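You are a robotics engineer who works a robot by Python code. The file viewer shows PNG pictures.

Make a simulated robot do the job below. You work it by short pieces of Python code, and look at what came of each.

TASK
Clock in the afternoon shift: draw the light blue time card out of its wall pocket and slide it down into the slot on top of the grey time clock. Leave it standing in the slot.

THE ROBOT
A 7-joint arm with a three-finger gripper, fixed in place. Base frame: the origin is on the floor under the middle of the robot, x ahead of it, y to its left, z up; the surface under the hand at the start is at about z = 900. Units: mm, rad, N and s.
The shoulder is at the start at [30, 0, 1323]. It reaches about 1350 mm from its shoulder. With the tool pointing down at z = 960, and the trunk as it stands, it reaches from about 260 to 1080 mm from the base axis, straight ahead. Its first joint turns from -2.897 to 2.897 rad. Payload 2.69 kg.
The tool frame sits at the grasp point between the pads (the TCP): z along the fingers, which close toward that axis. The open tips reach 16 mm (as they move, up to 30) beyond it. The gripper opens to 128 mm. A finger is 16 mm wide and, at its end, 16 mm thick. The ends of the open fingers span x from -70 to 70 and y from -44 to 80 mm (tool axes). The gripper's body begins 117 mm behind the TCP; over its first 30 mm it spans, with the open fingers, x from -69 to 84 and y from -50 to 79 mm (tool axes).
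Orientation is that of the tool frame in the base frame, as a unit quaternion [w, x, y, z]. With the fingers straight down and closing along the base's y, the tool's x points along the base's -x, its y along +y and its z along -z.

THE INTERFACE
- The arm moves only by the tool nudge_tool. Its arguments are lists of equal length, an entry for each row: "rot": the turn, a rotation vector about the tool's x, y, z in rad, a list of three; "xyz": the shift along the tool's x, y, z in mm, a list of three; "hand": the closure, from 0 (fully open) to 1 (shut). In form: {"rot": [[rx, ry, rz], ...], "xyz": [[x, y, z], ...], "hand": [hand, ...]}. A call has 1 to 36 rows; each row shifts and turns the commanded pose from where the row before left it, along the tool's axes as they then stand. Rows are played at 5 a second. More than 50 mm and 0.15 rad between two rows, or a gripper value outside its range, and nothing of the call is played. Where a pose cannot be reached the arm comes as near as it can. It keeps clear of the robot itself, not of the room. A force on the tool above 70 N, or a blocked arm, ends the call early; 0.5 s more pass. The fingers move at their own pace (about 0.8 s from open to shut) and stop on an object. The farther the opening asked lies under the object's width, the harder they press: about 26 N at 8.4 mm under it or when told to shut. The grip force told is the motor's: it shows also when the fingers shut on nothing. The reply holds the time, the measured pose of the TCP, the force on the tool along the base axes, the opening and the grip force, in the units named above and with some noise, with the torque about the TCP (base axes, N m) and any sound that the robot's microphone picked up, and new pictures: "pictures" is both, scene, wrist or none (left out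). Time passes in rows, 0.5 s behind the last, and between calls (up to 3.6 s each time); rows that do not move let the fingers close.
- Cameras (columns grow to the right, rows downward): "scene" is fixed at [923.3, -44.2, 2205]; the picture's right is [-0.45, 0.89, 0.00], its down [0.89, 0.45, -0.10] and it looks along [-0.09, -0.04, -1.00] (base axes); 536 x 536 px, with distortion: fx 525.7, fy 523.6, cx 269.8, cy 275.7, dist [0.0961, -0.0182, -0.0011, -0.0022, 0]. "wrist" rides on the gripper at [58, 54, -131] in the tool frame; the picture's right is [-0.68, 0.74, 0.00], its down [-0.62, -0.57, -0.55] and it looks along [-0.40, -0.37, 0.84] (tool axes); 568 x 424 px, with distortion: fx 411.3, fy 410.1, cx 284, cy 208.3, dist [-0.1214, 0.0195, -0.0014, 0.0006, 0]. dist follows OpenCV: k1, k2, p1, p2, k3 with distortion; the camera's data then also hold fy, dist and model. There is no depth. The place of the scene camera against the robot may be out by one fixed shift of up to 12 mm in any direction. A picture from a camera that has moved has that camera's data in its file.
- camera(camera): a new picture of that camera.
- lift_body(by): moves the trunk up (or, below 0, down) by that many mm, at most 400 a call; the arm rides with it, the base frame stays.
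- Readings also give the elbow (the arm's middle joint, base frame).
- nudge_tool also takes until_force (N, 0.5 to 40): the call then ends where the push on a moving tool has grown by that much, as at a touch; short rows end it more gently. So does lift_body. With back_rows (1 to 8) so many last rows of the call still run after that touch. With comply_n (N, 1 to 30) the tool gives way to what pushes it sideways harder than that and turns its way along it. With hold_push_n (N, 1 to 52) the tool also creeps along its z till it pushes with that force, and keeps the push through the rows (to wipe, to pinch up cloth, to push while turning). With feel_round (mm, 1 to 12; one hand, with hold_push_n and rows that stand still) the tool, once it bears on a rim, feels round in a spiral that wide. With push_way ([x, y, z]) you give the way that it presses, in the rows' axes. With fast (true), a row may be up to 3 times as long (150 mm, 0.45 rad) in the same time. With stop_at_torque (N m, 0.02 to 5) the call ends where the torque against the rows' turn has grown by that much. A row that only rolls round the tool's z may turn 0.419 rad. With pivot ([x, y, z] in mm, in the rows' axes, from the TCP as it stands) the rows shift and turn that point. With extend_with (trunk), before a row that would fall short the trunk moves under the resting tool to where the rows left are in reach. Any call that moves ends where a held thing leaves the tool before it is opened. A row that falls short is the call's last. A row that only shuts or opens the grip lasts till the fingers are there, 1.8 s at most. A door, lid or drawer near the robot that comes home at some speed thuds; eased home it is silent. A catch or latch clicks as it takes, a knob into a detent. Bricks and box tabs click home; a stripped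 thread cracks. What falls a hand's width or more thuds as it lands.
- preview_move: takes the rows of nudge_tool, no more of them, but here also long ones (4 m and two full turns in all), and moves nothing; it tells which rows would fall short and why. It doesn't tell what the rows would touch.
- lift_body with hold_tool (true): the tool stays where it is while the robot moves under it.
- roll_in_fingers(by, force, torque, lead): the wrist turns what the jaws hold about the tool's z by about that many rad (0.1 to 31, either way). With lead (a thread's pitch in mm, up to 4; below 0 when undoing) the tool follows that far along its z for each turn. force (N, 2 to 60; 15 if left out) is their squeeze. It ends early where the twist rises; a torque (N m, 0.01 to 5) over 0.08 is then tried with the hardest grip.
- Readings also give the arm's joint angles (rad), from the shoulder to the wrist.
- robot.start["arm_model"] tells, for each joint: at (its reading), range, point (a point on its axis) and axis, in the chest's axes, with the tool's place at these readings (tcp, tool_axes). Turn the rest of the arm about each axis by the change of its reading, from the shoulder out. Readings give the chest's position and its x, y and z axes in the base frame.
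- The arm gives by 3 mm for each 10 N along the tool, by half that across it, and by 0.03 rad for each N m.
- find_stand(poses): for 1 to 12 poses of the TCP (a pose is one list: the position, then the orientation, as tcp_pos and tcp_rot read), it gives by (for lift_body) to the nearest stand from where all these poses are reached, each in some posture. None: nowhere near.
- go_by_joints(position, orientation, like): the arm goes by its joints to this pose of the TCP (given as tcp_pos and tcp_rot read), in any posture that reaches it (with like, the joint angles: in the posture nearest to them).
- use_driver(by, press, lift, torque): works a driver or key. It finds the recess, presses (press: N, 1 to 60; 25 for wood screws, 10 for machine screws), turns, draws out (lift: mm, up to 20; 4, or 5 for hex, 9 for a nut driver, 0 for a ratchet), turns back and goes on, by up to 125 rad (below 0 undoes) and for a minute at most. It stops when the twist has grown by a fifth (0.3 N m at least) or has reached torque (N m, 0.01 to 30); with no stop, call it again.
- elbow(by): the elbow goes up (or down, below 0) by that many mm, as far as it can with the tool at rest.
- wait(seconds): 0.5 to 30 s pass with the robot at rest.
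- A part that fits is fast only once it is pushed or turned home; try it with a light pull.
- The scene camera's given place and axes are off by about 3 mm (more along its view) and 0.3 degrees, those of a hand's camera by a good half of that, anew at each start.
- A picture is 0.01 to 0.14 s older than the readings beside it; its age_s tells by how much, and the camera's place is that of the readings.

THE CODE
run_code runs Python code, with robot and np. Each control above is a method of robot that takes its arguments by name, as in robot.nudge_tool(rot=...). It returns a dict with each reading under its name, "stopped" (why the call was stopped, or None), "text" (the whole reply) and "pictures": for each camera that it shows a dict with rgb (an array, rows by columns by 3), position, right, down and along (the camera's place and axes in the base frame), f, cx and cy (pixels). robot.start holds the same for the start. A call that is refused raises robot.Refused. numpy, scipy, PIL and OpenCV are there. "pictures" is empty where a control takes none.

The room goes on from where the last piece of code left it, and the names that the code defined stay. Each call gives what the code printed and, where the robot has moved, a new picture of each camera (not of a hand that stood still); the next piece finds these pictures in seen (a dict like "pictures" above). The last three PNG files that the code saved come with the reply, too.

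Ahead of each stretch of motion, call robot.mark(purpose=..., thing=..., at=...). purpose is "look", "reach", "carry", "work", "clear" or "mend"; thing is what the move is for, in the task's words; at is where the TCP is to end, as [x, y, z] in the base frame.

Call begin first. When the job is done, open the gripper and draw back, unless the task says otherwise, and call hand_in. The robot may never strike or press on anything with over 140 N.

Request:
begin()

```text
The code runs in /workdir/runs/start0.
time_s: 0.0
tcp_pos: [577.4, 40.1, 1599.7]
tcp_rot: [0.0, 0.0, 1.0, 0.0]
ft_force: [-0.3, -0.7, 0.2]
ft_torque: [0.02, 0.01, -0.02]
gripper_width: 128.2
grip_force: 0.0
joint angles: [-0.073, -0.091, 0.157, 1.573, 0.0, 1.503, 0.073]
elbow: [69.1, 2.0, 1871.6]
trunk travel left (down, up): [-270.0, 80.0]
chest position: [0.3, 0.8, 1322.6]
chest axes: [[1.0, -0.0004, -0.0001], [0.0004, 1.0, 0.0], [0.0001, 0.0, 1.0]]
at 0 s; pictures: scene, wrist
```

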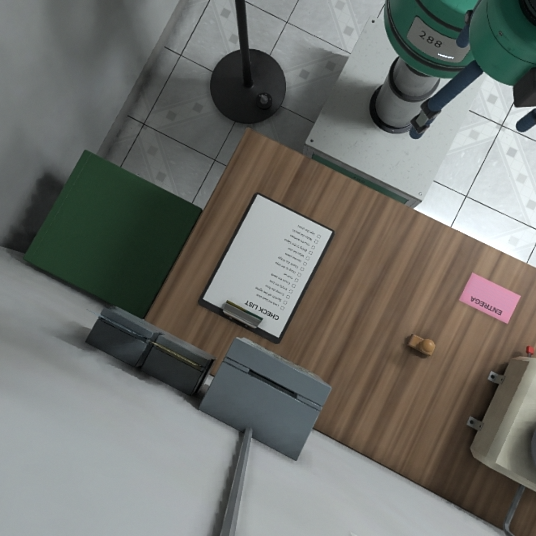

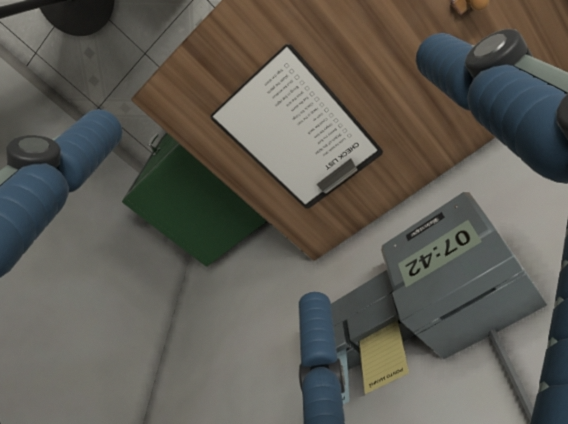

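```python
from PIL import Image
import cv2
s=robot.start
print(s.keys())
print(s['text'])
print(s['arm_model'])
for k,p in s['pictures'].items():
    print(k,{a:b for a,b in p.items() if a!='rgb'})
def crop(p,box,sc,name):
    im=Image.fromarray(p['rgb'].astype(np.uint8)).crop(box)
    im=im.resize((im.width*sc,im.height*sc),Image.BICUBIC); im.save(name)
crop(s['pictures']['scene'],(70,280,350,480),4,'a.png')
crop(s['pictures']['wrist'],(280,170,568,424),4,'b.png')
```

```text
dict_keys(['stopped', 'text', 'time_s', 'tcp_pos', 'tcp_rot', 'ft_force', 'ft_torque', 'gripper_width', 'grip_force', 'joint angles', 'elbow', 'trunk travel left (down, up)', 'chest position', 'chest axes', 'pictures', 'arm_model'])
time_s: 0.0
tcp_pos: [577.4, 40.1, 1599.7]
tcp_rot: [0.0, 0.0, 1.0, 0.0]
ft_force: [-0.3, -0.7, 0.2]
ft_torque: [0.02, 0.01, -0.02]
gripper_width: 128.2
grip_force: 0.0
joint angles: [-0.073, -0.091, 0.157, 1.573, 0.0, 1.503, 0.073]
elbow: [69.1, 2.0, 1871.6]
trunk travel left (down, up): [-270.0, 80.0]
chest position: [0.3, 0.8, 1322.6]
chest axes: [[1.0, -0.0004, -0.0001], [0.0004, 1.0, 0.0], [0.0001, 0.0, 1.0]]
{'at': [-0.0733, -0.09128, 0.15743, 1.57254, 0.0, 1.5029, 0.07365], 'range': [[-2.86234, 2.86234], [-1.46608, 2.05949], [-0.45379, 1.65806], [0.03491, 2.56563], [-2.86234, 2.86234], [-2.00713, 2.00713], [-3.00197, 3.00197]], 'point': [[29.9, 0.0, -177.7], [29.9, 0.0, 0.3], [4.9, -1.9, 274.7], [67.8, 2.7, 546.8], [232.9, 14.8, 580.6], [577.1, 40.1, 557.2], [577.1, 40.1, 487.2]], 'axis': [[0.0001, 0.0, -1.0], [-0.0732, 0.9973, 0.0], [-0.0732, 0.9973, 0.0], [-0.0732, 0.9973, 0.0], [0.995, 0.073, -0.0678], [-0.0732, 0.9973, 0.0], [0.0001, 0.0, -1.0]], 'slides': [False, False, False, False, False, False, False], 'tcp': [577.2, 40.1, 277.2], 'tool_axes': [[-1.0, 0.0004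, -0.0001], [0.0004, 1.0, 0.0], [0.0001, 0.0, -1.0]]}
scene {'position': array([ 923.3,  -44.2, 2205. ]), 'right': array([-0.454,  0.891,  0.   ]), 'down': array([ 0.8868,  0.4518, -0.0975]), 'along': array([-0.0868, -0.0442, -0.9952]), 'f': 525.7, 'cx': 269.8, 'cy': 275.7, 'fy': 523.6, 'dist': array([ 0.0961, -0.0182, -0.0011, -0.0022,  0.    ]), 'model': 'radial', 'age_s': 0.087}
wrist {'position': array([ 520. ,   93. , 1730.2]), 'right': array([0.6777, 0.7353, 0.0012]), 'down': array([ 0.6143, -0.5671,  0.5487]), 'along': array([ 0.4041, -0.3712, -0.836 ]), 'f': 411.3, 'cx': 284.0, 'cy': 208.3, 'fy': 410.1, 'dist': array([-0.1214,  0.0195, -0.0014,  0.0006,  0.    ]), 'model': 'radial', 'age_s': 0.031}
at 0 s; pictures: a.png, b.png
```

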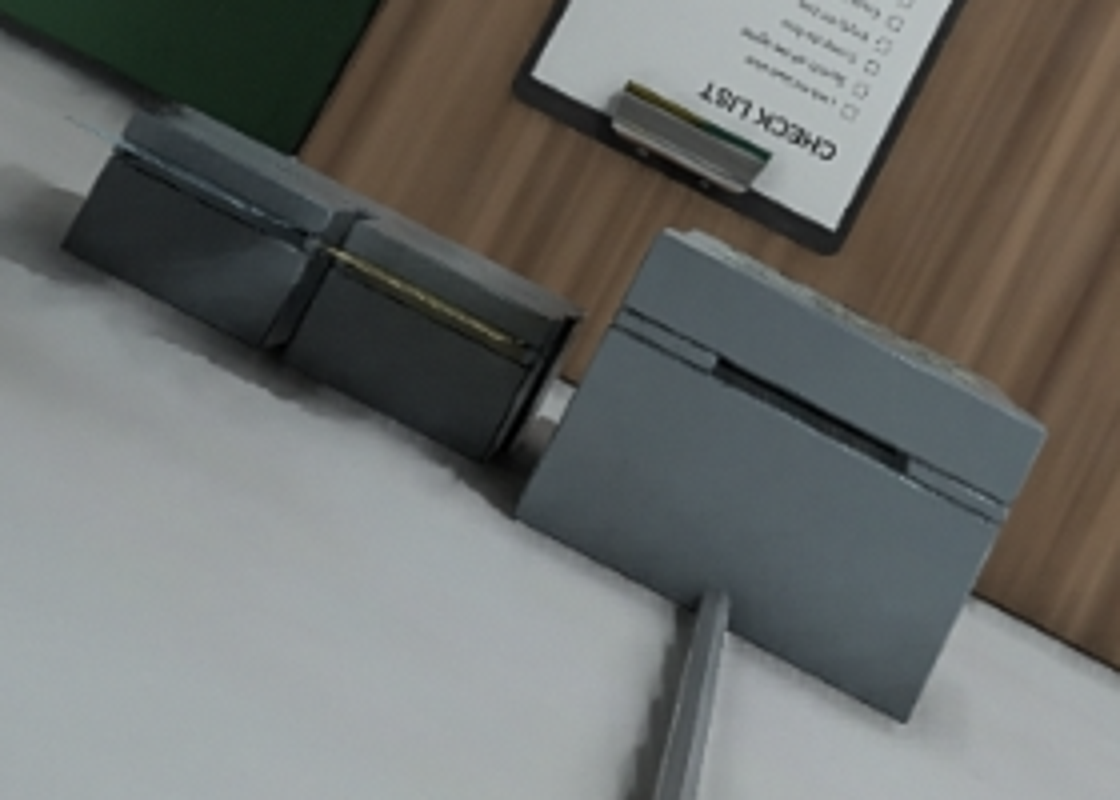

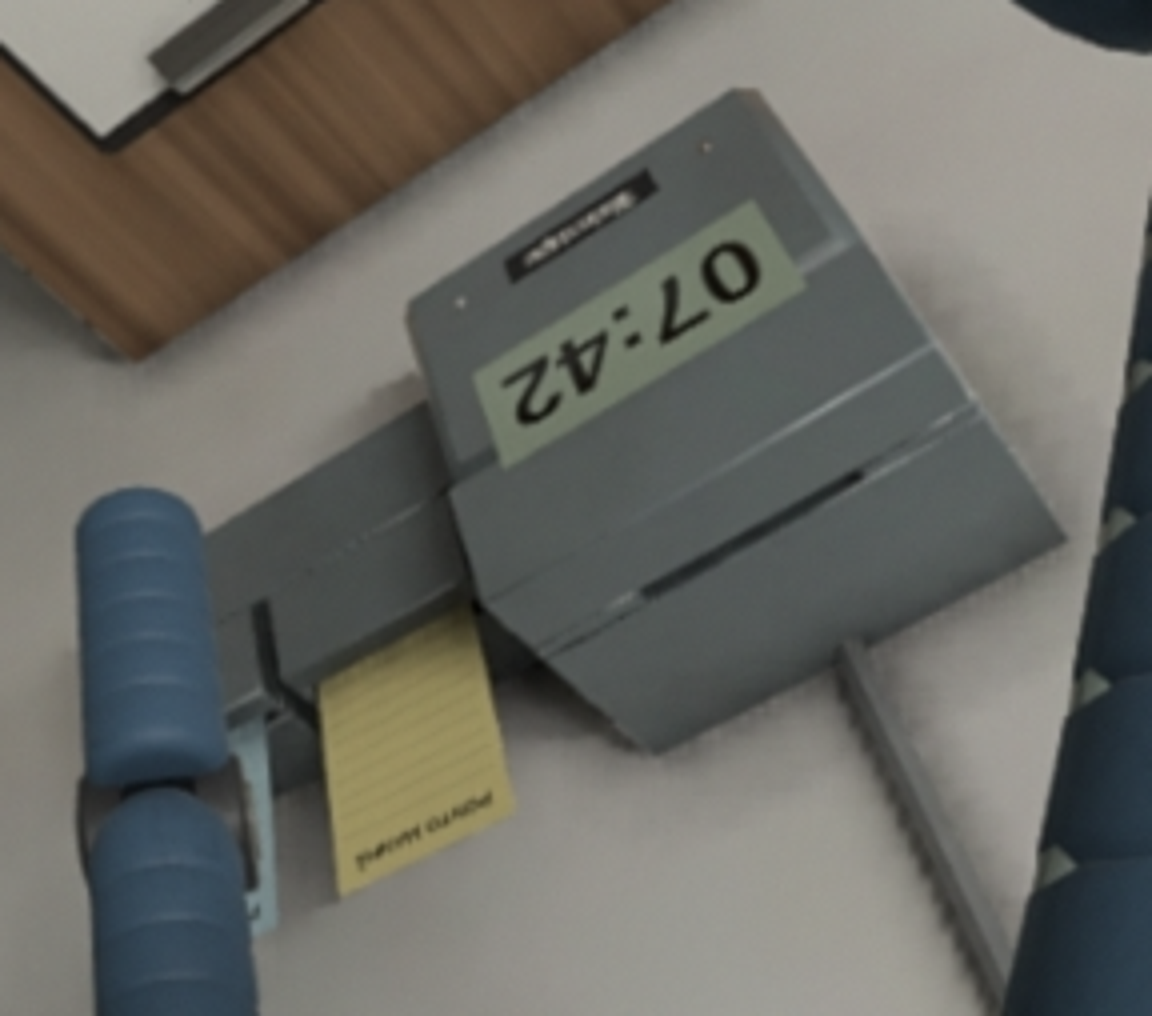

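```python
from scipy.spatial.transform import Rotation as Rot
def Kof(p): return np.array([[p['f'],0,p['cx']],[0,p['fy'],p['cy']],[0,0,1]])
def Rof(p): return np.array([p['right'],p['down'],p['along']]).T
def ray(p,uv):
    n=cv2.undistortPointsIter(np.array([[uv]],float),Kof(p),np.array(p['dist']),None,None,(3,50,1e-9))[0,0]
    d=Rof(p)@np.array([n[0],n[1],1]); return np.array(p['position'],float),d/np.linalg.norm(d)
def proj(p,X):
    X=np.atleast_2d(X).astype(float); c=(X-p['position'])@Rof(p)
    return cv2.projectPoints(c,np.zeros(3),np.zeros(3),Kof(p),np.array(p['dist']))[0][:,0]
def tri(*obs):
    A=np.zeros((3,3));b=np.zeros(3);rs=[]
    for p,uv in obs:
        o,d=ray(p,uv);M=np.eye(3)-np.outer(d,d);A+=M;b+=M@o;rs.append((o,M))
    X=np.linalg.solve(A,b)
    return X.round(1),[round(float(np.linalg.norm(M@(X-o))),1) for o,M in rs]
def onplane(p,uv,ax,val):
    o,d=ray(p,uv); return (o+d*(val-o[ax])/d[ax]).round(1)
S0=s['pictures']['scene'];W0=s['pictures']['wrist']
sa=lambda u,v:(70+(u+.5)/4-.5,280+(v+.5)/4-.5)
wa=lambda u,v:(280+(u+.5)/4-.5,170+(v+.5)/4-.5)
for n,a,b in [('clock back +y',(907,722),(1066,540)),('clock back -y',(515,515),(655,755)),('slot +y',(908,463),(862,477)),('slot -y',(716,366),(645,595)),('front top -y',(668,230),(450,490)),('front top +y',(1046,430),(855,240)),('cond',(712,600),(850,650)),('yellow top -y',(325,250),(340,897)),('yellow top +y',(520,345),(516,808)),('clipboard corner',(838,255),(105,155))]:
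    print(n,tri((S0,sa(*a)),(W0,wa(*b))))
crop(S0,(75,295,225,405),8,'a.png')
crop(S0,(190,325,340,470),7,'b.png')
```

```text
clock back +y (array([1090.9,   86.4, 1338.6]), [2.5, 2.5])
clock back -y (array([1090.9,  -88.4, 1337. ]), [1.3, 1.3])
slot +y (array([1001.2,   42.9, 1340.1]), [1.3, 1.3])
slot -y (array([1002.2,  -43.5, 1337.6]), [1.2, 1.2])
front top -y (array([ 964.9,  -88.8, 1279.6]), [1.1, 1.1])
front top +y (array([ 966.1,   90.7, 1279.5]), [6.5, 6.5])
cond (array([1084.5,   -2. , 1339.8]), [0.5, 0.5])
yellow top -y (array([1026.2, -201.2, 1376.9]), [3.3, 3.3])
yellow top +y (array([1023.9, -118.6, 1377.9]), [5.3, 5.3])
clipboard corner (array([ 888.8,  -78.1, 1137.8]), [85.7, 85.7])
at 0 s; pictures: a.png, b.png
```

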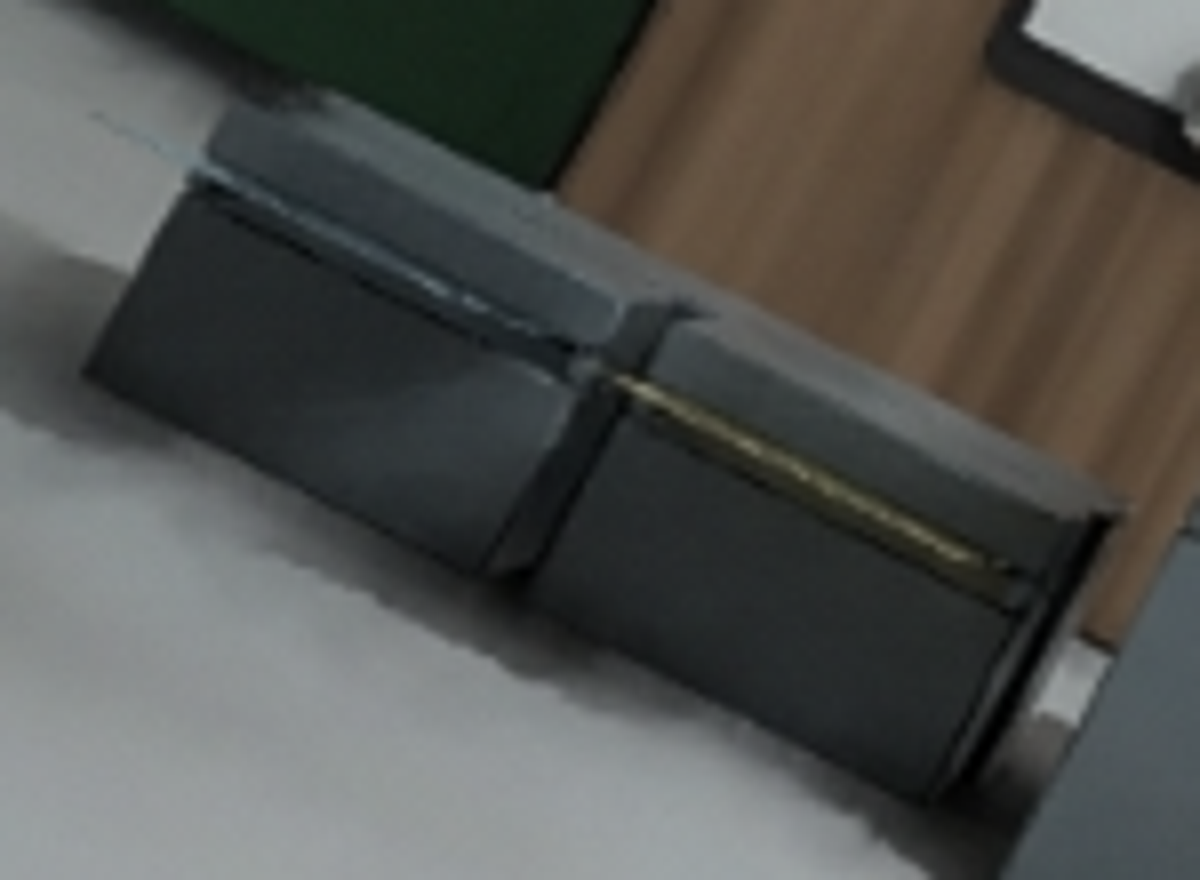

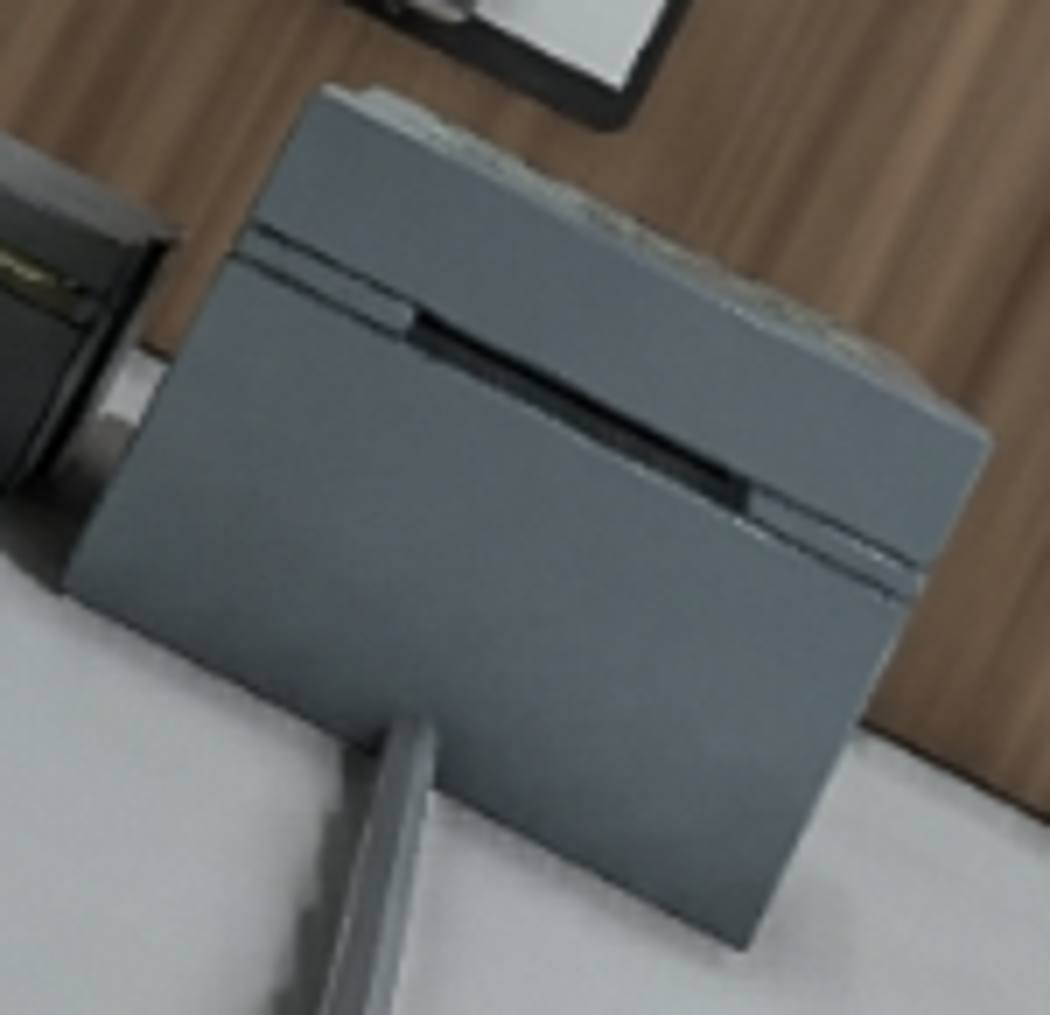

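```python
def avg(cam,n=6):
    ps=[robot.camera(camera=cam)['pictures'][cam] for _ in range(n)]
    p=dict(ps[-1]); p['rgb']=np.mean([q['rgb'].astype(float) for q in ps],0)
    for k in ['position','right','down','along']: p[k]=np.mean([q[k] for q in ps],0)
    return p
S0=avg('scene');W0=avg('wrist')
print({a:b for a,b in W0.items() if a!='rgb'})
def crop(p,box,sc,name,gain=1,gam=1):
    im=Image.fromarray((255*np.clip(p['rgb']/255*gain,0,1)**gam).astype(np.uint8)).crop(box)
    im=im.resize((im.width*sc,im.height*sc),Image.BICUBIC); im.save(name)
crop(S0,(75,295,225,405),8,'a.png',1.6,.8)
crop(W0,(310,255,440,415),7,'b.png',1.3,.9)
def Rtool(a,lean=0):
    a=np.radians(a)
    z=np.array([0,-np.sin(a),-np.cos(a)]);y=np.array([-1.,0,0]);x=np.cross(y,z)
    return Rot.from_rotvec([0,-np.radians(lean),0])*Rot.from_matrix(np.array([x,y,z]).T)
def q(R): v=R.as_quat(); return [float(v[3]),*map(float,v[:3])]
for a in [0,15,25,35,45]:
    P=[[1025,-262,1360],[1025,-262,1490],[1001,-100,1540],[1001,0,1530],[1001,0,1400]]
    try: print(a,robot.find_stand(poses=[p+q(Rtool(a)) for p in P])['text'])
    except Exception as e: print(a,e)
```

```text
{'position': array([ 520. ,   93. , 1730.2]), 'right': array([0.6777, 0.7353, 0.0012]), 'down': array([ 0.6143, -0.5671,  0.5487]), 'along': array([ 0.4041, -0.3712, -0.836 ]), 'f': 411.3, 'cx': 284.0, 'cy': 208.3, 'fy': 410.1, 'dist': array([-0.1214,  0.0195, -0.0014,  0.0006,  0.    ]), 'model': 'radial', 'age_s': 0.031}
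0 by: None
15 by: None
25 by: None
35 by: None
45 by: None
at 0 s; pictures: scene, wrist, a.png, b.png
```

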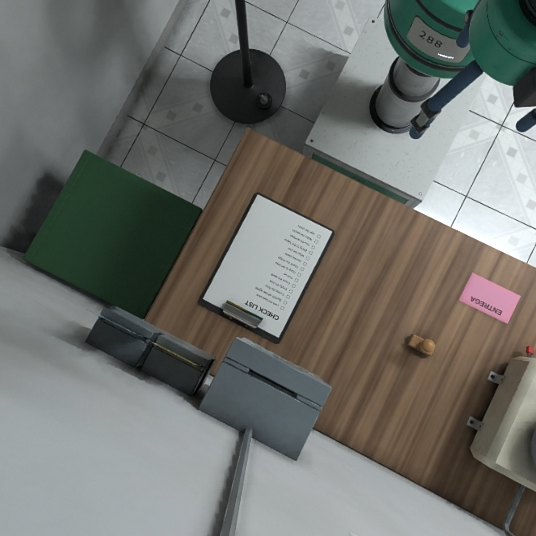

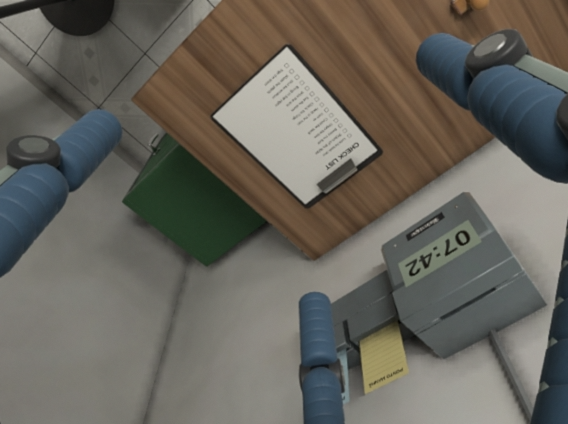

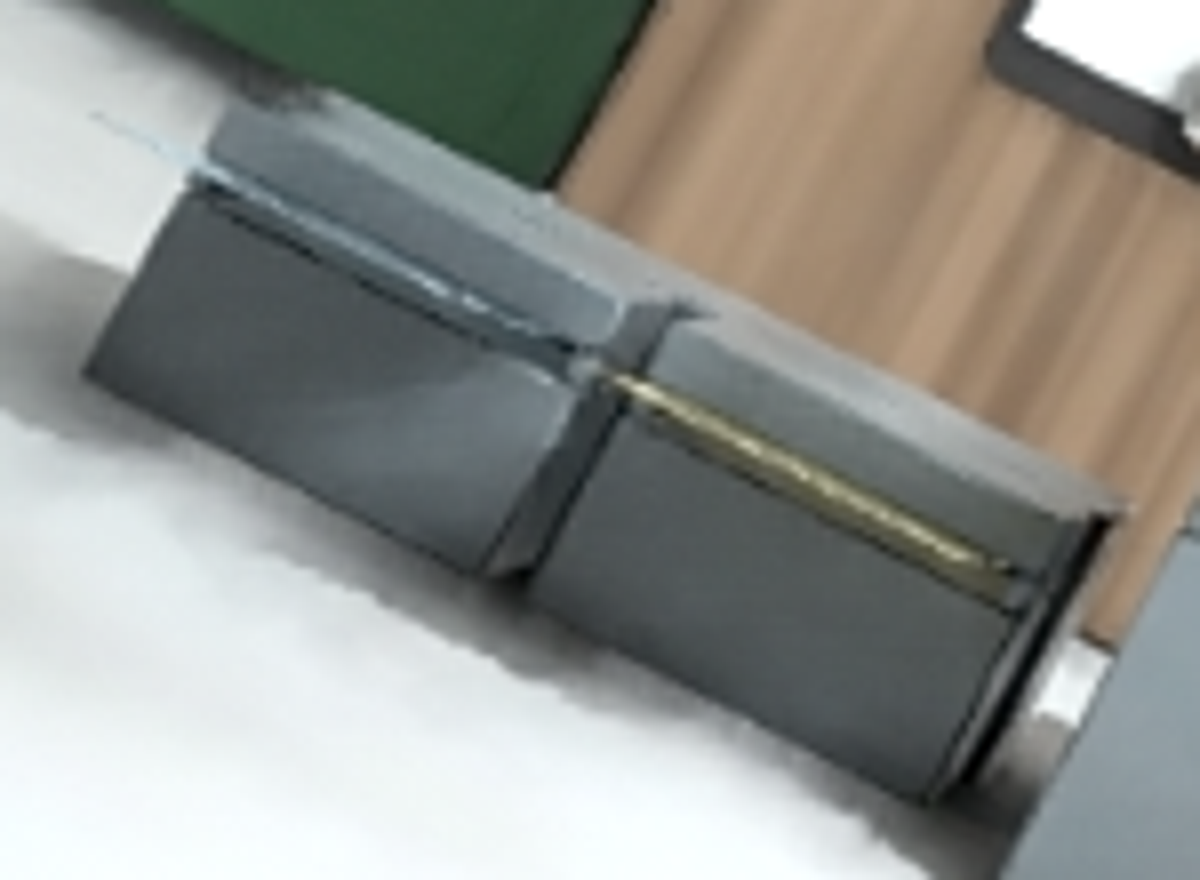

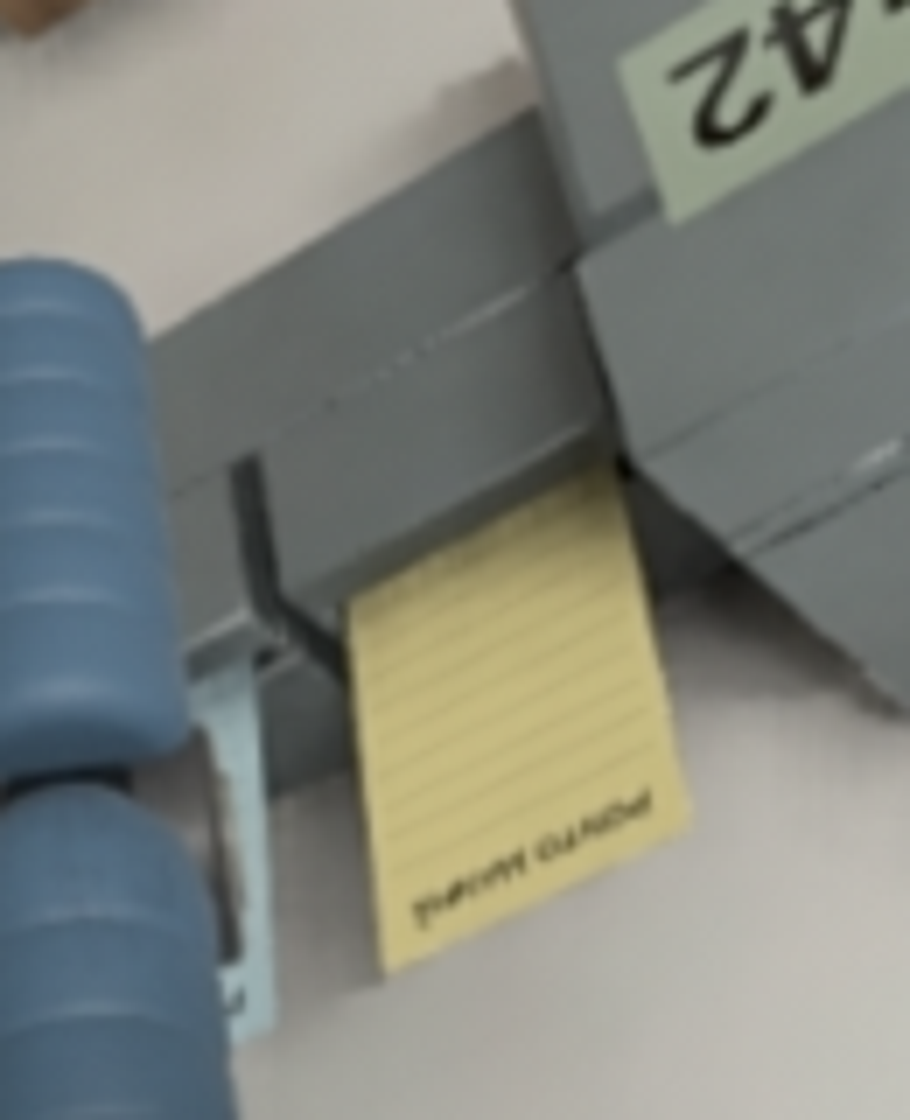

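```python
sb=lambda u,v:(75+(u+.5)/8-.5,295+(v+.5)/8-.5)
wb=lambda u,v:(310+(u+.5)/7-.5,255+(v+.5)/7-.5)
print('yel -y',tri((S0,sb(575,358)),(W0,wb(385,977))))
print('yel +y',tri((S0,sb(972,562)),(W0,wb(693,826))))
print('blue +y',tri((S0,sb(470,310)),(W0,wb(275,1032))))
print('blue -y',onplane(S0,sb(92,113),2,1377))
print('pocket back corners',[onplane(S0,sb(*a),0,1091) for a in [(82,372),(482,577),(930,800)]])
print('yel low',onplane(W0,wb(350,600),0,1025),onplane(W0,wb(612,468),0,1025))
print('pocket front top',tri((S0,sb(628,305)),(W0,wb(248,608))))
for x in [1005,1010]: print('pocket low',onplane(W0,wb(245,455),0,x),onplane(W0,wb(300,252),0,x))
from scipy.optimize import least_squares
M=s['arm_model']
def fk(j):
    p=np.array(M['tcp']);R=np.array(M['tool_axes']).T
    pts=[]
    for i in range(6,-1,-1):
        a=np.array(M['axis'][i]);a=a/np.linalg.norm(a);c=np.array(M['point'][i])
        r=Rot.from_rotvec(a*(j[i]-M['at'][i])).as_matrix()
        p=c+r@(p-c);R=r@R;pts=[c]+[c+r@(x-c) for x in pts]
    return p,R,pts
lo,hi=np.array(M['range']).T
def ik(p,R,cz,j0=None):
    j0=np.array(M['at']) if j0 is None else np.clip(j0,lo+1e-4,hi-1e-4)
    def f(j):
        a,b,_=fk(j); return np.r_[a+[0.3,.8,cz]-p,300*Rot.from_matrix(b@R.as_matrix().T).as_rotvec(),0.05*(j-j0)]
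    r=least_squares(f,j0,bounds=(lo,hi)); return r.x,np.linalg.norm(r.fun[:6])
for a in [25,35,45,60,75,90]:
    for p in P:
        j,e=ik(np.array(p),Rtool(a),1402.6)
        print(a,p,j.round(2),round(e,1),robot.find_stand(poses=[p+q(Rtool(a))])['text'])
```

```text
yel -y (array([1027.1, -206.2, 1375.9]), [0.4, 0.4])
yel +y (array([1025.9, -122.3, 1377.4]), [3.1, 3.1])
blue +y (array([1026.1, -231.5, 1377.9]), [3.3, 3.3])
blue -y [1026.7 -311.5 1377. ]
pocket back corners [array([1091. , -321.4, 1266.3]), array([1091. , -222.6, 1268.9]), array([1091. , -113.9, 1261.7])]
yel low [1025.  -196.4 1277.8] [1025.  -121.  1281.5]
pocket front top (array([1025. , -224.6, 1264.3]), [1.1, 1.1])
pocket low [1005.  -207.4 1237.2] [1005.  -180.9 1182.9]
pocket low [1010.  -210.5 1232.1] [1010.  -183.7 1177.2]
25 [1025, -262, 1360] [ 0.14  1.03  0.01  0.69 -0.44  1.37 -1.64] 0.0 by: None
25 [1025, -262, 1490] [ 0.14  1.14 -0.12  0.4  -0.43  1.64 -1.76] 0.0 by: None
25 [1001, -100, 1540] [-0.02  0.96 -0.07  0.57 -0.44  1.67 -1.6 ] 0.0 by: None
25 [1001, 0, 1530] [-0.12  0.99 -0.07  0.55 -0.44  1.72 -1.51] 0.0 by: None
25 [1001, 0, 1400] [-0.12  0.91  0.03  0.79 -0.44  1.47 -1.39] 0.0 by: None
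35 [1025, -262, 1360] [ 0.1   1.01  0.02  0.75 -0.63  1.34 -1.53] 0.0 by: None
35 [1025, -262, 1490] [ 0.1   1.05 -0.07  0.55 -0.61  1.54 -1.68] 0.0 by: None
35 [1001, -100, 1540] [-0.06  0.94 -0.05  0.63 -0.61  1.64 -1.55] 0.0 by: None
35 [1001, 0, 1530] [-0.16  1.   -0.07  0.58 -0.61  1.72 -1.47] 0.0 by: None
35 [1001, 0, 1400] [-0.16  0.94  0.03  0.79 -0.6   1.5  -1.33] 0.0 by: None
45 [1025, -262, 1360] [ 0.07  1.01  0.04  0.79 -0.81  1.34 -1.42] 0.0 by: None
45 [1025, -262, 1490] [ 0.07  1.01 -0.04  0.64 -0.79  1.49 -1.58] 0.0 by: None
45 [1001, -100, 1540] [-0.1   0.94 -0.03  0.68 -0.78  1.63 -1.49] 0.0 by: None
45 [1001, 0, 1530] [-0.2   1.   -0.06  0.61 -0.78  1.72 -1.44] 0.0 by: None
45 [1001, 0, 1400] [-0.2   0.97  0.03  0.79 -0.77  1.55 -1.27] 0.0 by: None
60 [1025, -262, 1360] [ 0.02  1.03  0.06  0.83 -1.08  1.38 -1.27] 0.0 by: 0.0
60 [1025, -262, 1490] [ 0.02  0.99  0.    0.74 -1.06  1.47 -1.44] 0.0 by: None
60 [1001, -100, 1540] [-0.14  0.94 -0.01  0.75 -1.03  1.64 -1.4 ] 0.0 by: None
60 [1001, 0, 1530] [-0.24  1.02 -0.04  0.66 -1.02  1.74 -1.38] 0.0 by: None
60 [1001, 0, 1400] [-0.24  1.03  0.03  0.79 -1.    1.63 -1.2 ] 0.0 by: None
75 [1025, -262, 1360] [-0.01  1.08  0.08  0.84 -1.33  1.47 -1.15] 0.0 by: 0.0
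75 [1025, -262, 1490] [-0.01  1.    0.03  0.8  -1.32  1.51 -1.31] 0.0 by: None
75 [1001, -100, 1540] [-0.17  0.96  0.02  0.81 -1.28  1.68 -1.31] 0.0 by: None
75 [1001, 0, 1530] [-0.27  1.05 -0.02  0.71 -1.26  1.78 -1.33] 0.0 by: None
75 [1001, 0, 1400] [-0.27  1.1   0.03  0.79 -1.23  1.73 -1.16] 0.0 by: None
90 [1025, -262, 1360] [-0.02  1.15  0.08  0.84 -1.56  1.59 -1.07] 0.0 by: 0.0
90 [1025, -262, 1490] [-0.02  1.04  0.05  0.84 -1.56  1.59 -1.21] 0.0 by: 0.0
90 [1001, -100, 1540] [-0.18  0.99  0.04  0.86 -1.51  1.74 -1.25] 0.0 by: 0.0
90 [1001, 0, 1530] [-0.28  1.08  0.    0.76 -1.49  1.84 -1.29] 0.0 by: None
90 [1001, 0, 1400] [-0.28  1.17  0.04  0.78 -1.45  1.83 -1.14] 0.0 by: None
at 0 s; pictures: scene, wrist
```

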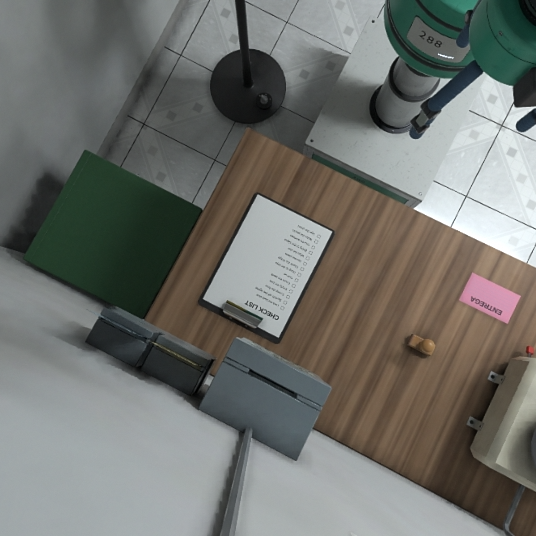

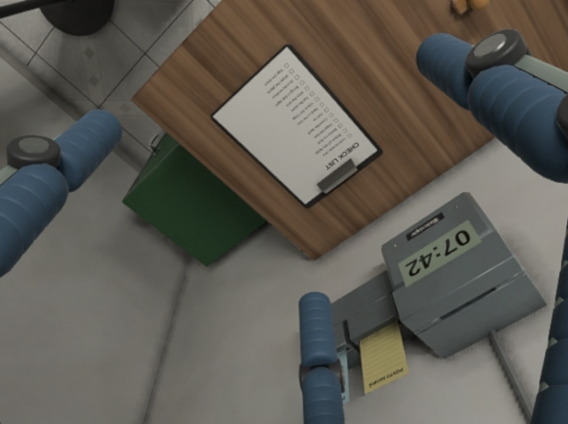

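```python
def Rq(v): return Rot.from_quat([v[1],v[2],v[3],v[0]])
cur={'p':np.array(s['tcp_pos'],float),'R':Rq(s['tcp_rot']),'h':0.}
def rows_from(poses,c=None):
    c=c or cur
    p,R=c['p'],c['R'];rot=[];xyz=[];hand=[]
    for p2,R2,h in poses:
        p2=np.array(p2,float)
        xyz.append(R.inv().apply(p2-p).tolist());rot.append((R.inv()*R2).as_rotvec().tolist());hand.append(float(h));p,R=p2,R2
    return dict(rot=rot,xyz=xyz,hand=hand)
P=[[950,-230,1450],[1026,-268,1360],[1026,-268,1470],[1001,-100,1530],[1001,0,1520],[1001,0,1400]]
for a in [0,20,30,45]:
    r=robot.preview_move(**rows_from([(p,Rtool(a),0.5) for p in P]))
    print(a,r['text'],'\n')
```

```text
0 would fall short: row 2, 3, 4, 5 (row 2: the arm is stretched; short by 29.0 mm and 0.0 rad; another posture of the arm reaches the last pose; with extend_with the robot looks for a place from which the rows are in reach) 

20 would fall short: row 3, 4, 5 (row 3: the arm is stretched; short by 67.0 mm and 0.0 rad; another posture of the arm reaches the last pose; with extend_with the robot looks for a place from which the rows are in reach) 

30 would fall short: row 3, 4, 5 (row 3: the arm is stretched; short by 29.0 mm and 0.0 rad; another posture of the arm reaches the last pose; with extend_with the robot looks for a place from which the rows are in reach) 

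45 every row is in reach
at 0 s; pictures: scene, wrist
```

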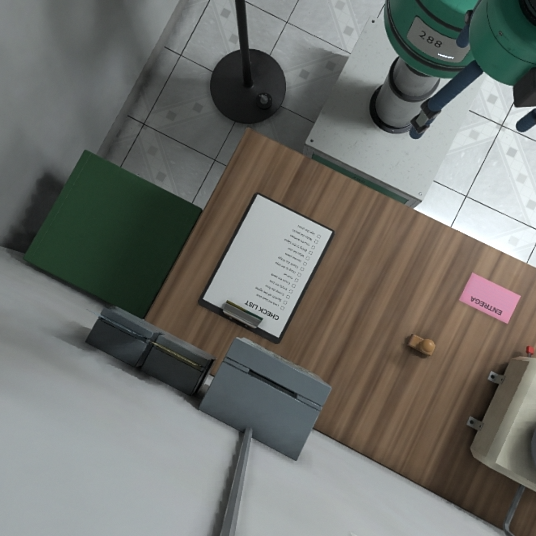

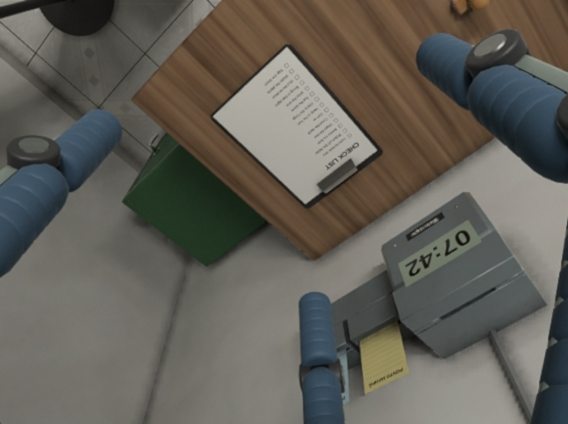

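```python
from scipy.spatial.transform import Slerp
from scipy.interpolate import CubicSpline
def path(pts,R2,h2,n,ease=True):
    pts=np.array([cur['p']]+[list(p) for p in pts],float)
    d=np.r_[0,np.cumsum(np.linalg.norm(np.diff(pts,axis=0),axis=1)+1e-6)];d/=d[-1]
    cs=CubicSpline(d,pts,bc_type='natural');dr=(cur['R'].inv()*R2).as_rotvec()
    out=[]
    for t in np.arange(1,n+1)/n:
        u=t*t*(3-2*t) if ease else t
        out.append((cs(u),cur['R']*Rot.from_rotvec(dr*u),cur['h']+(h2-cur['h'])*u))
    return out
def play(poses,**kw):
    r=robot.nudge_tool(**rows_from(poses),**kw)
    if r['stopped'] is None: cur.update(p=np.array(poses[-1][0],float),R=poses[-1][1],h=poses[-1][2])
    else: cur.update(p=np.array(r['tcp_pos'],float),R=Rq(r['tcp_rot']),h=poses[-1][2])
    print('stopped:',r['stopped']);print(r['text']);return r
RG=Rtool(35)
robot.mark(purpose='reach',thing='light blue time card',at=[1028,-262,1370])
r=robot.lift_body(by=79,hold_tool=True);print(r['text'])
cur.update(p=np.array(r['tcp_pos'],float),R=Rq(r['tcp_rot']))
print(robot.preview_move(**rows_from([(p,RG,0.5) for p in [[950,-205,1468],[1028,-262,1370],[1028,-262,1490],[1001,-100,1560],[1001,7,1550],[1001,7,1400]]]))['text'])
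r=play(path([[950,-205,1468]],RG,0.5,18))
S1=avg('scene',3);W1=avg('wrist')
crop(W1,(0,0,568,424),2,'a.png',1.2)
crop(S1,(0,0,536,536),2,'b.png',1.2)
```

```text
time_s: 1.8
tcp_pos: [578.8, 40.3, 1597.6]
tcp_rot: [0.0, 0.0, 1.0, 0.0]
ft_force: [0.7, -0.4, -0.1]
ft_torque: [-0.03, 0.02, -0.03]
gripper_width: 128.2
grip_force: 0.0
joint angles: [-0.073, -0.106, 0.204, 1.688, 0.0, 1.356, 0.073]
elbow: [69.5, 5.3, 1943.0]
trunk travel left (down, up): [-349.0, 1.0]
chest position: [0.3, 0.7, 1400.5]
chest axes: [[1.0, -0.0004, -0.0001], [0.0004, 1.0, 0.0], [0.0001, 0.0, 1.0]]
every row is in reach
stopped: None
time_s: 5.8
tcp_pos: [948.6, -206.2, 1469.7]
tcp_rot: [-0.214, -0.672, 0.676, -0.213]
ft_force: [-0.7, -0.2, 1.0]
ft_torque: [0.03, -0.01, 0.03]
gripper_width: 65.8
grip_force: 0.1
joint angles: [0.047, 0.712, 0.115, 0.956, -0.628, 1.374, -1.484]
elbow: [442.9, -17.6, 1762.7]
joints allow a turn about the tool's z of: [4.538, -1.396]
trunk travel left (down, up): [-349.0, 1.0]
chest position: [-0.0, 0.7, 1400.6]
chest axes: [[1.0, -0.0004, 0.0001], [0.0004, 1.0, 0.0], [-0.0001, 0.0, 1.0]]
at 6 s; pictures: scene, wrist, a.png, b.png
```

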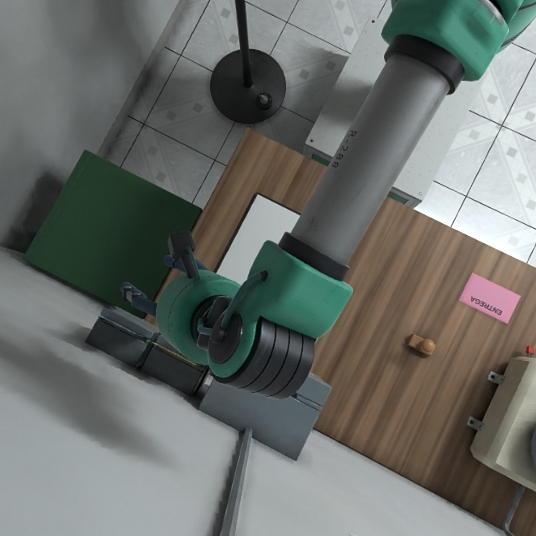

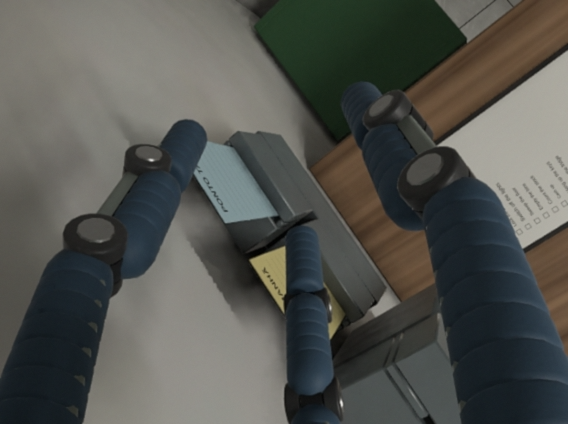

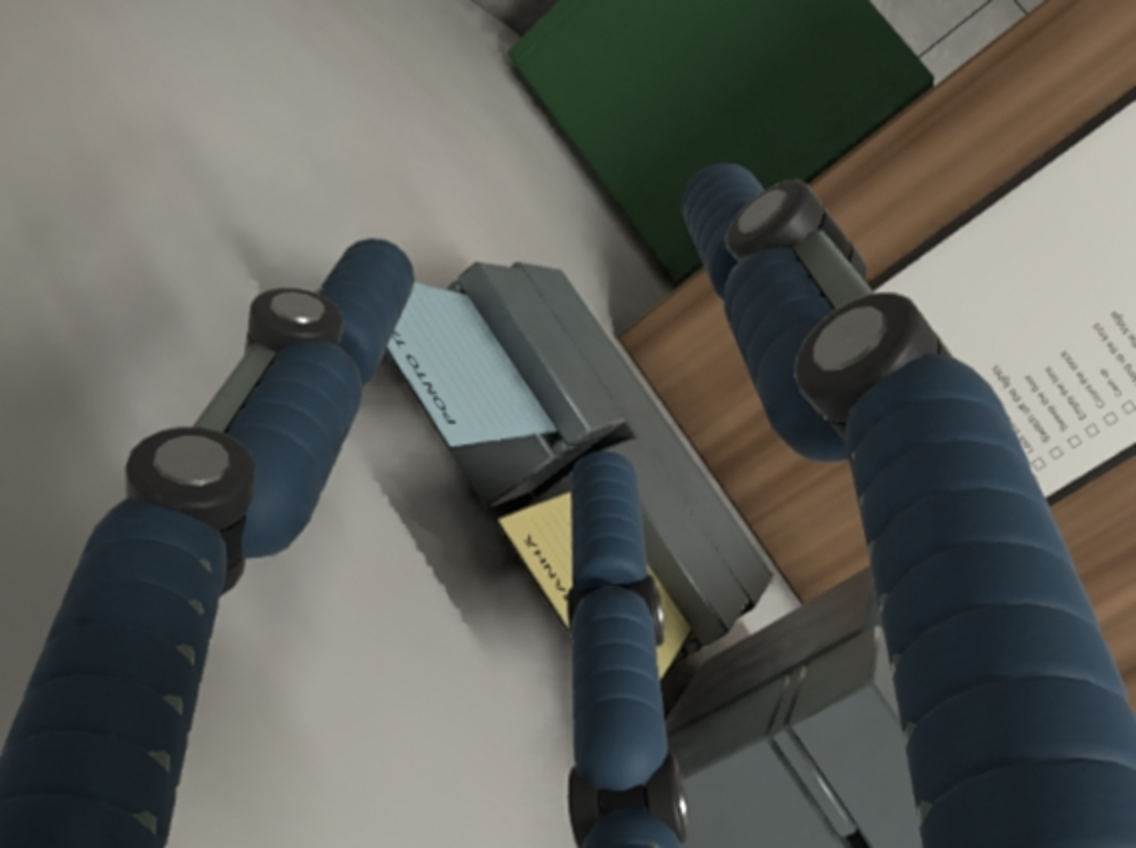

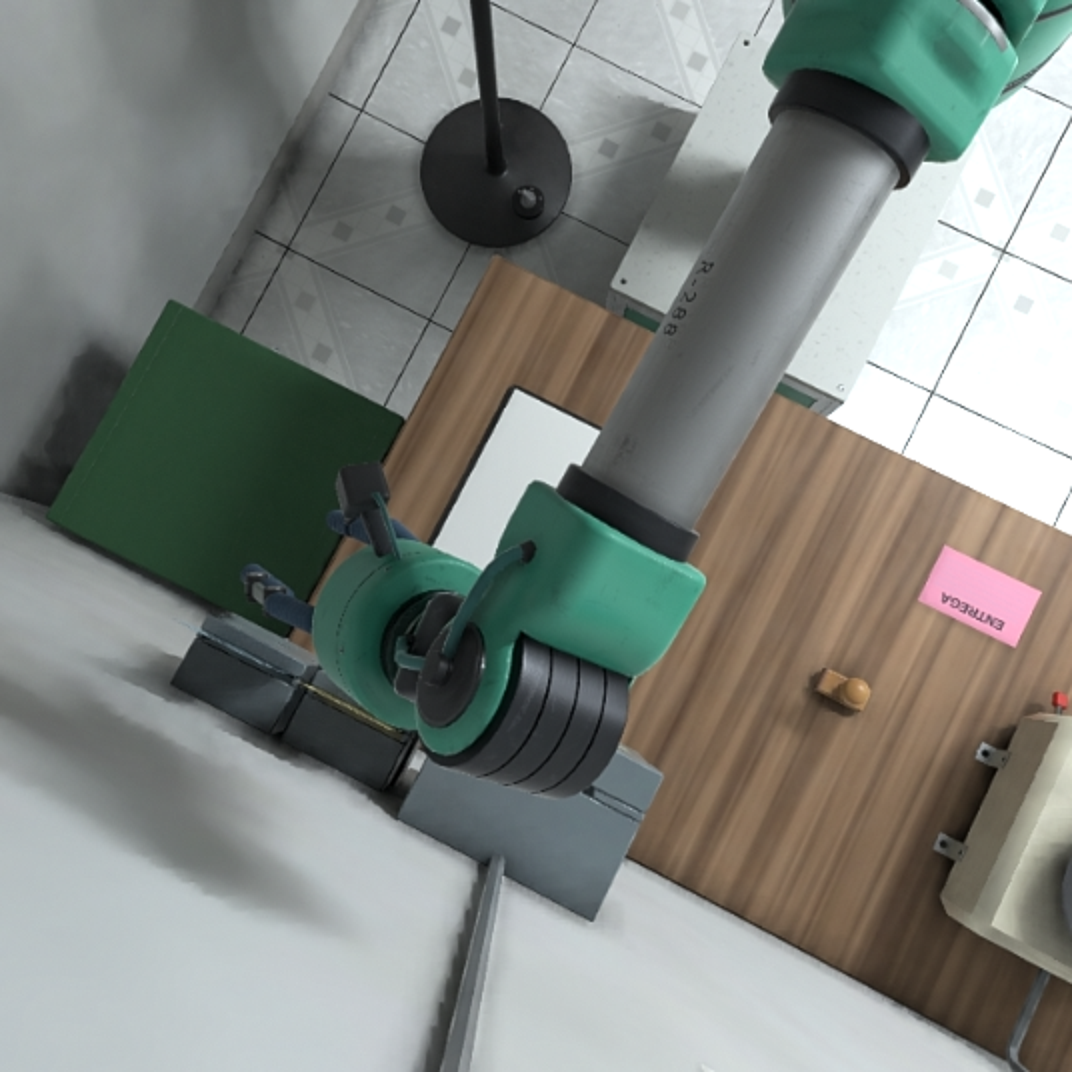

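```python
r1=r
p,R,pts=fk(r['joint angles']);c=np.array(r['chest position']);print(p+c,[ (x+c).round() for x in pts])
print('wrist px',proj(S1,pts[5]+c)*2)
print('wrist front',[onplane(S1,(u/2,v/2),2,1700) for u,v in [(440,762),(480,778),(540,797)]])
print('body front',[onplane(S1,(u/2,v/2),2,z) for u,v in [(345,695),(370,713),(400,727)] for z in (1570,1600)])
crop(W1,(180,120,330,290),6,'a.png',1.5)
crop(W1,(320,290,470,424),7,'b.png',2)
crop(W0,(385,245,555,370),7,'c.png',1.8)
```

```text
[ 948.23203689 -204.01446607 1471.07160126] [array([3.000e+01, 1.000e+00, 1.223e+03]), array([3.000e+01, 1.000e+00, 1.401e+03]), array([ 210.,   -8., 1609.]), array([ 443.,  -19., 1763.]), array([ 611.,  -27., 1773.]), array([ 949.,  -43., 1700.]), array([ 949.,  -83., 1643.])]
wrist px [[517.88357086 704.08936095]]
wrist front [array([ 989.8,  -62.9, 1700. ]), array([ 987.8,  -42.7, 1700. ]), array([ 982.9,  -13.6, 1700. ])]
body front [array([ 997.4, -136.4, 1570. ]), array([ 993.9, -132.1, 1600. ]), array([1000.1, -118.2, 1570. ]), array([ 996.5, -114.7, 1600. ]), array([ 999.4,  -98.5, 1570. ]), array([ 995.8,  -95.9, 1600. ])]
at 6 s; pictures: a.png, b.png, c.png
```

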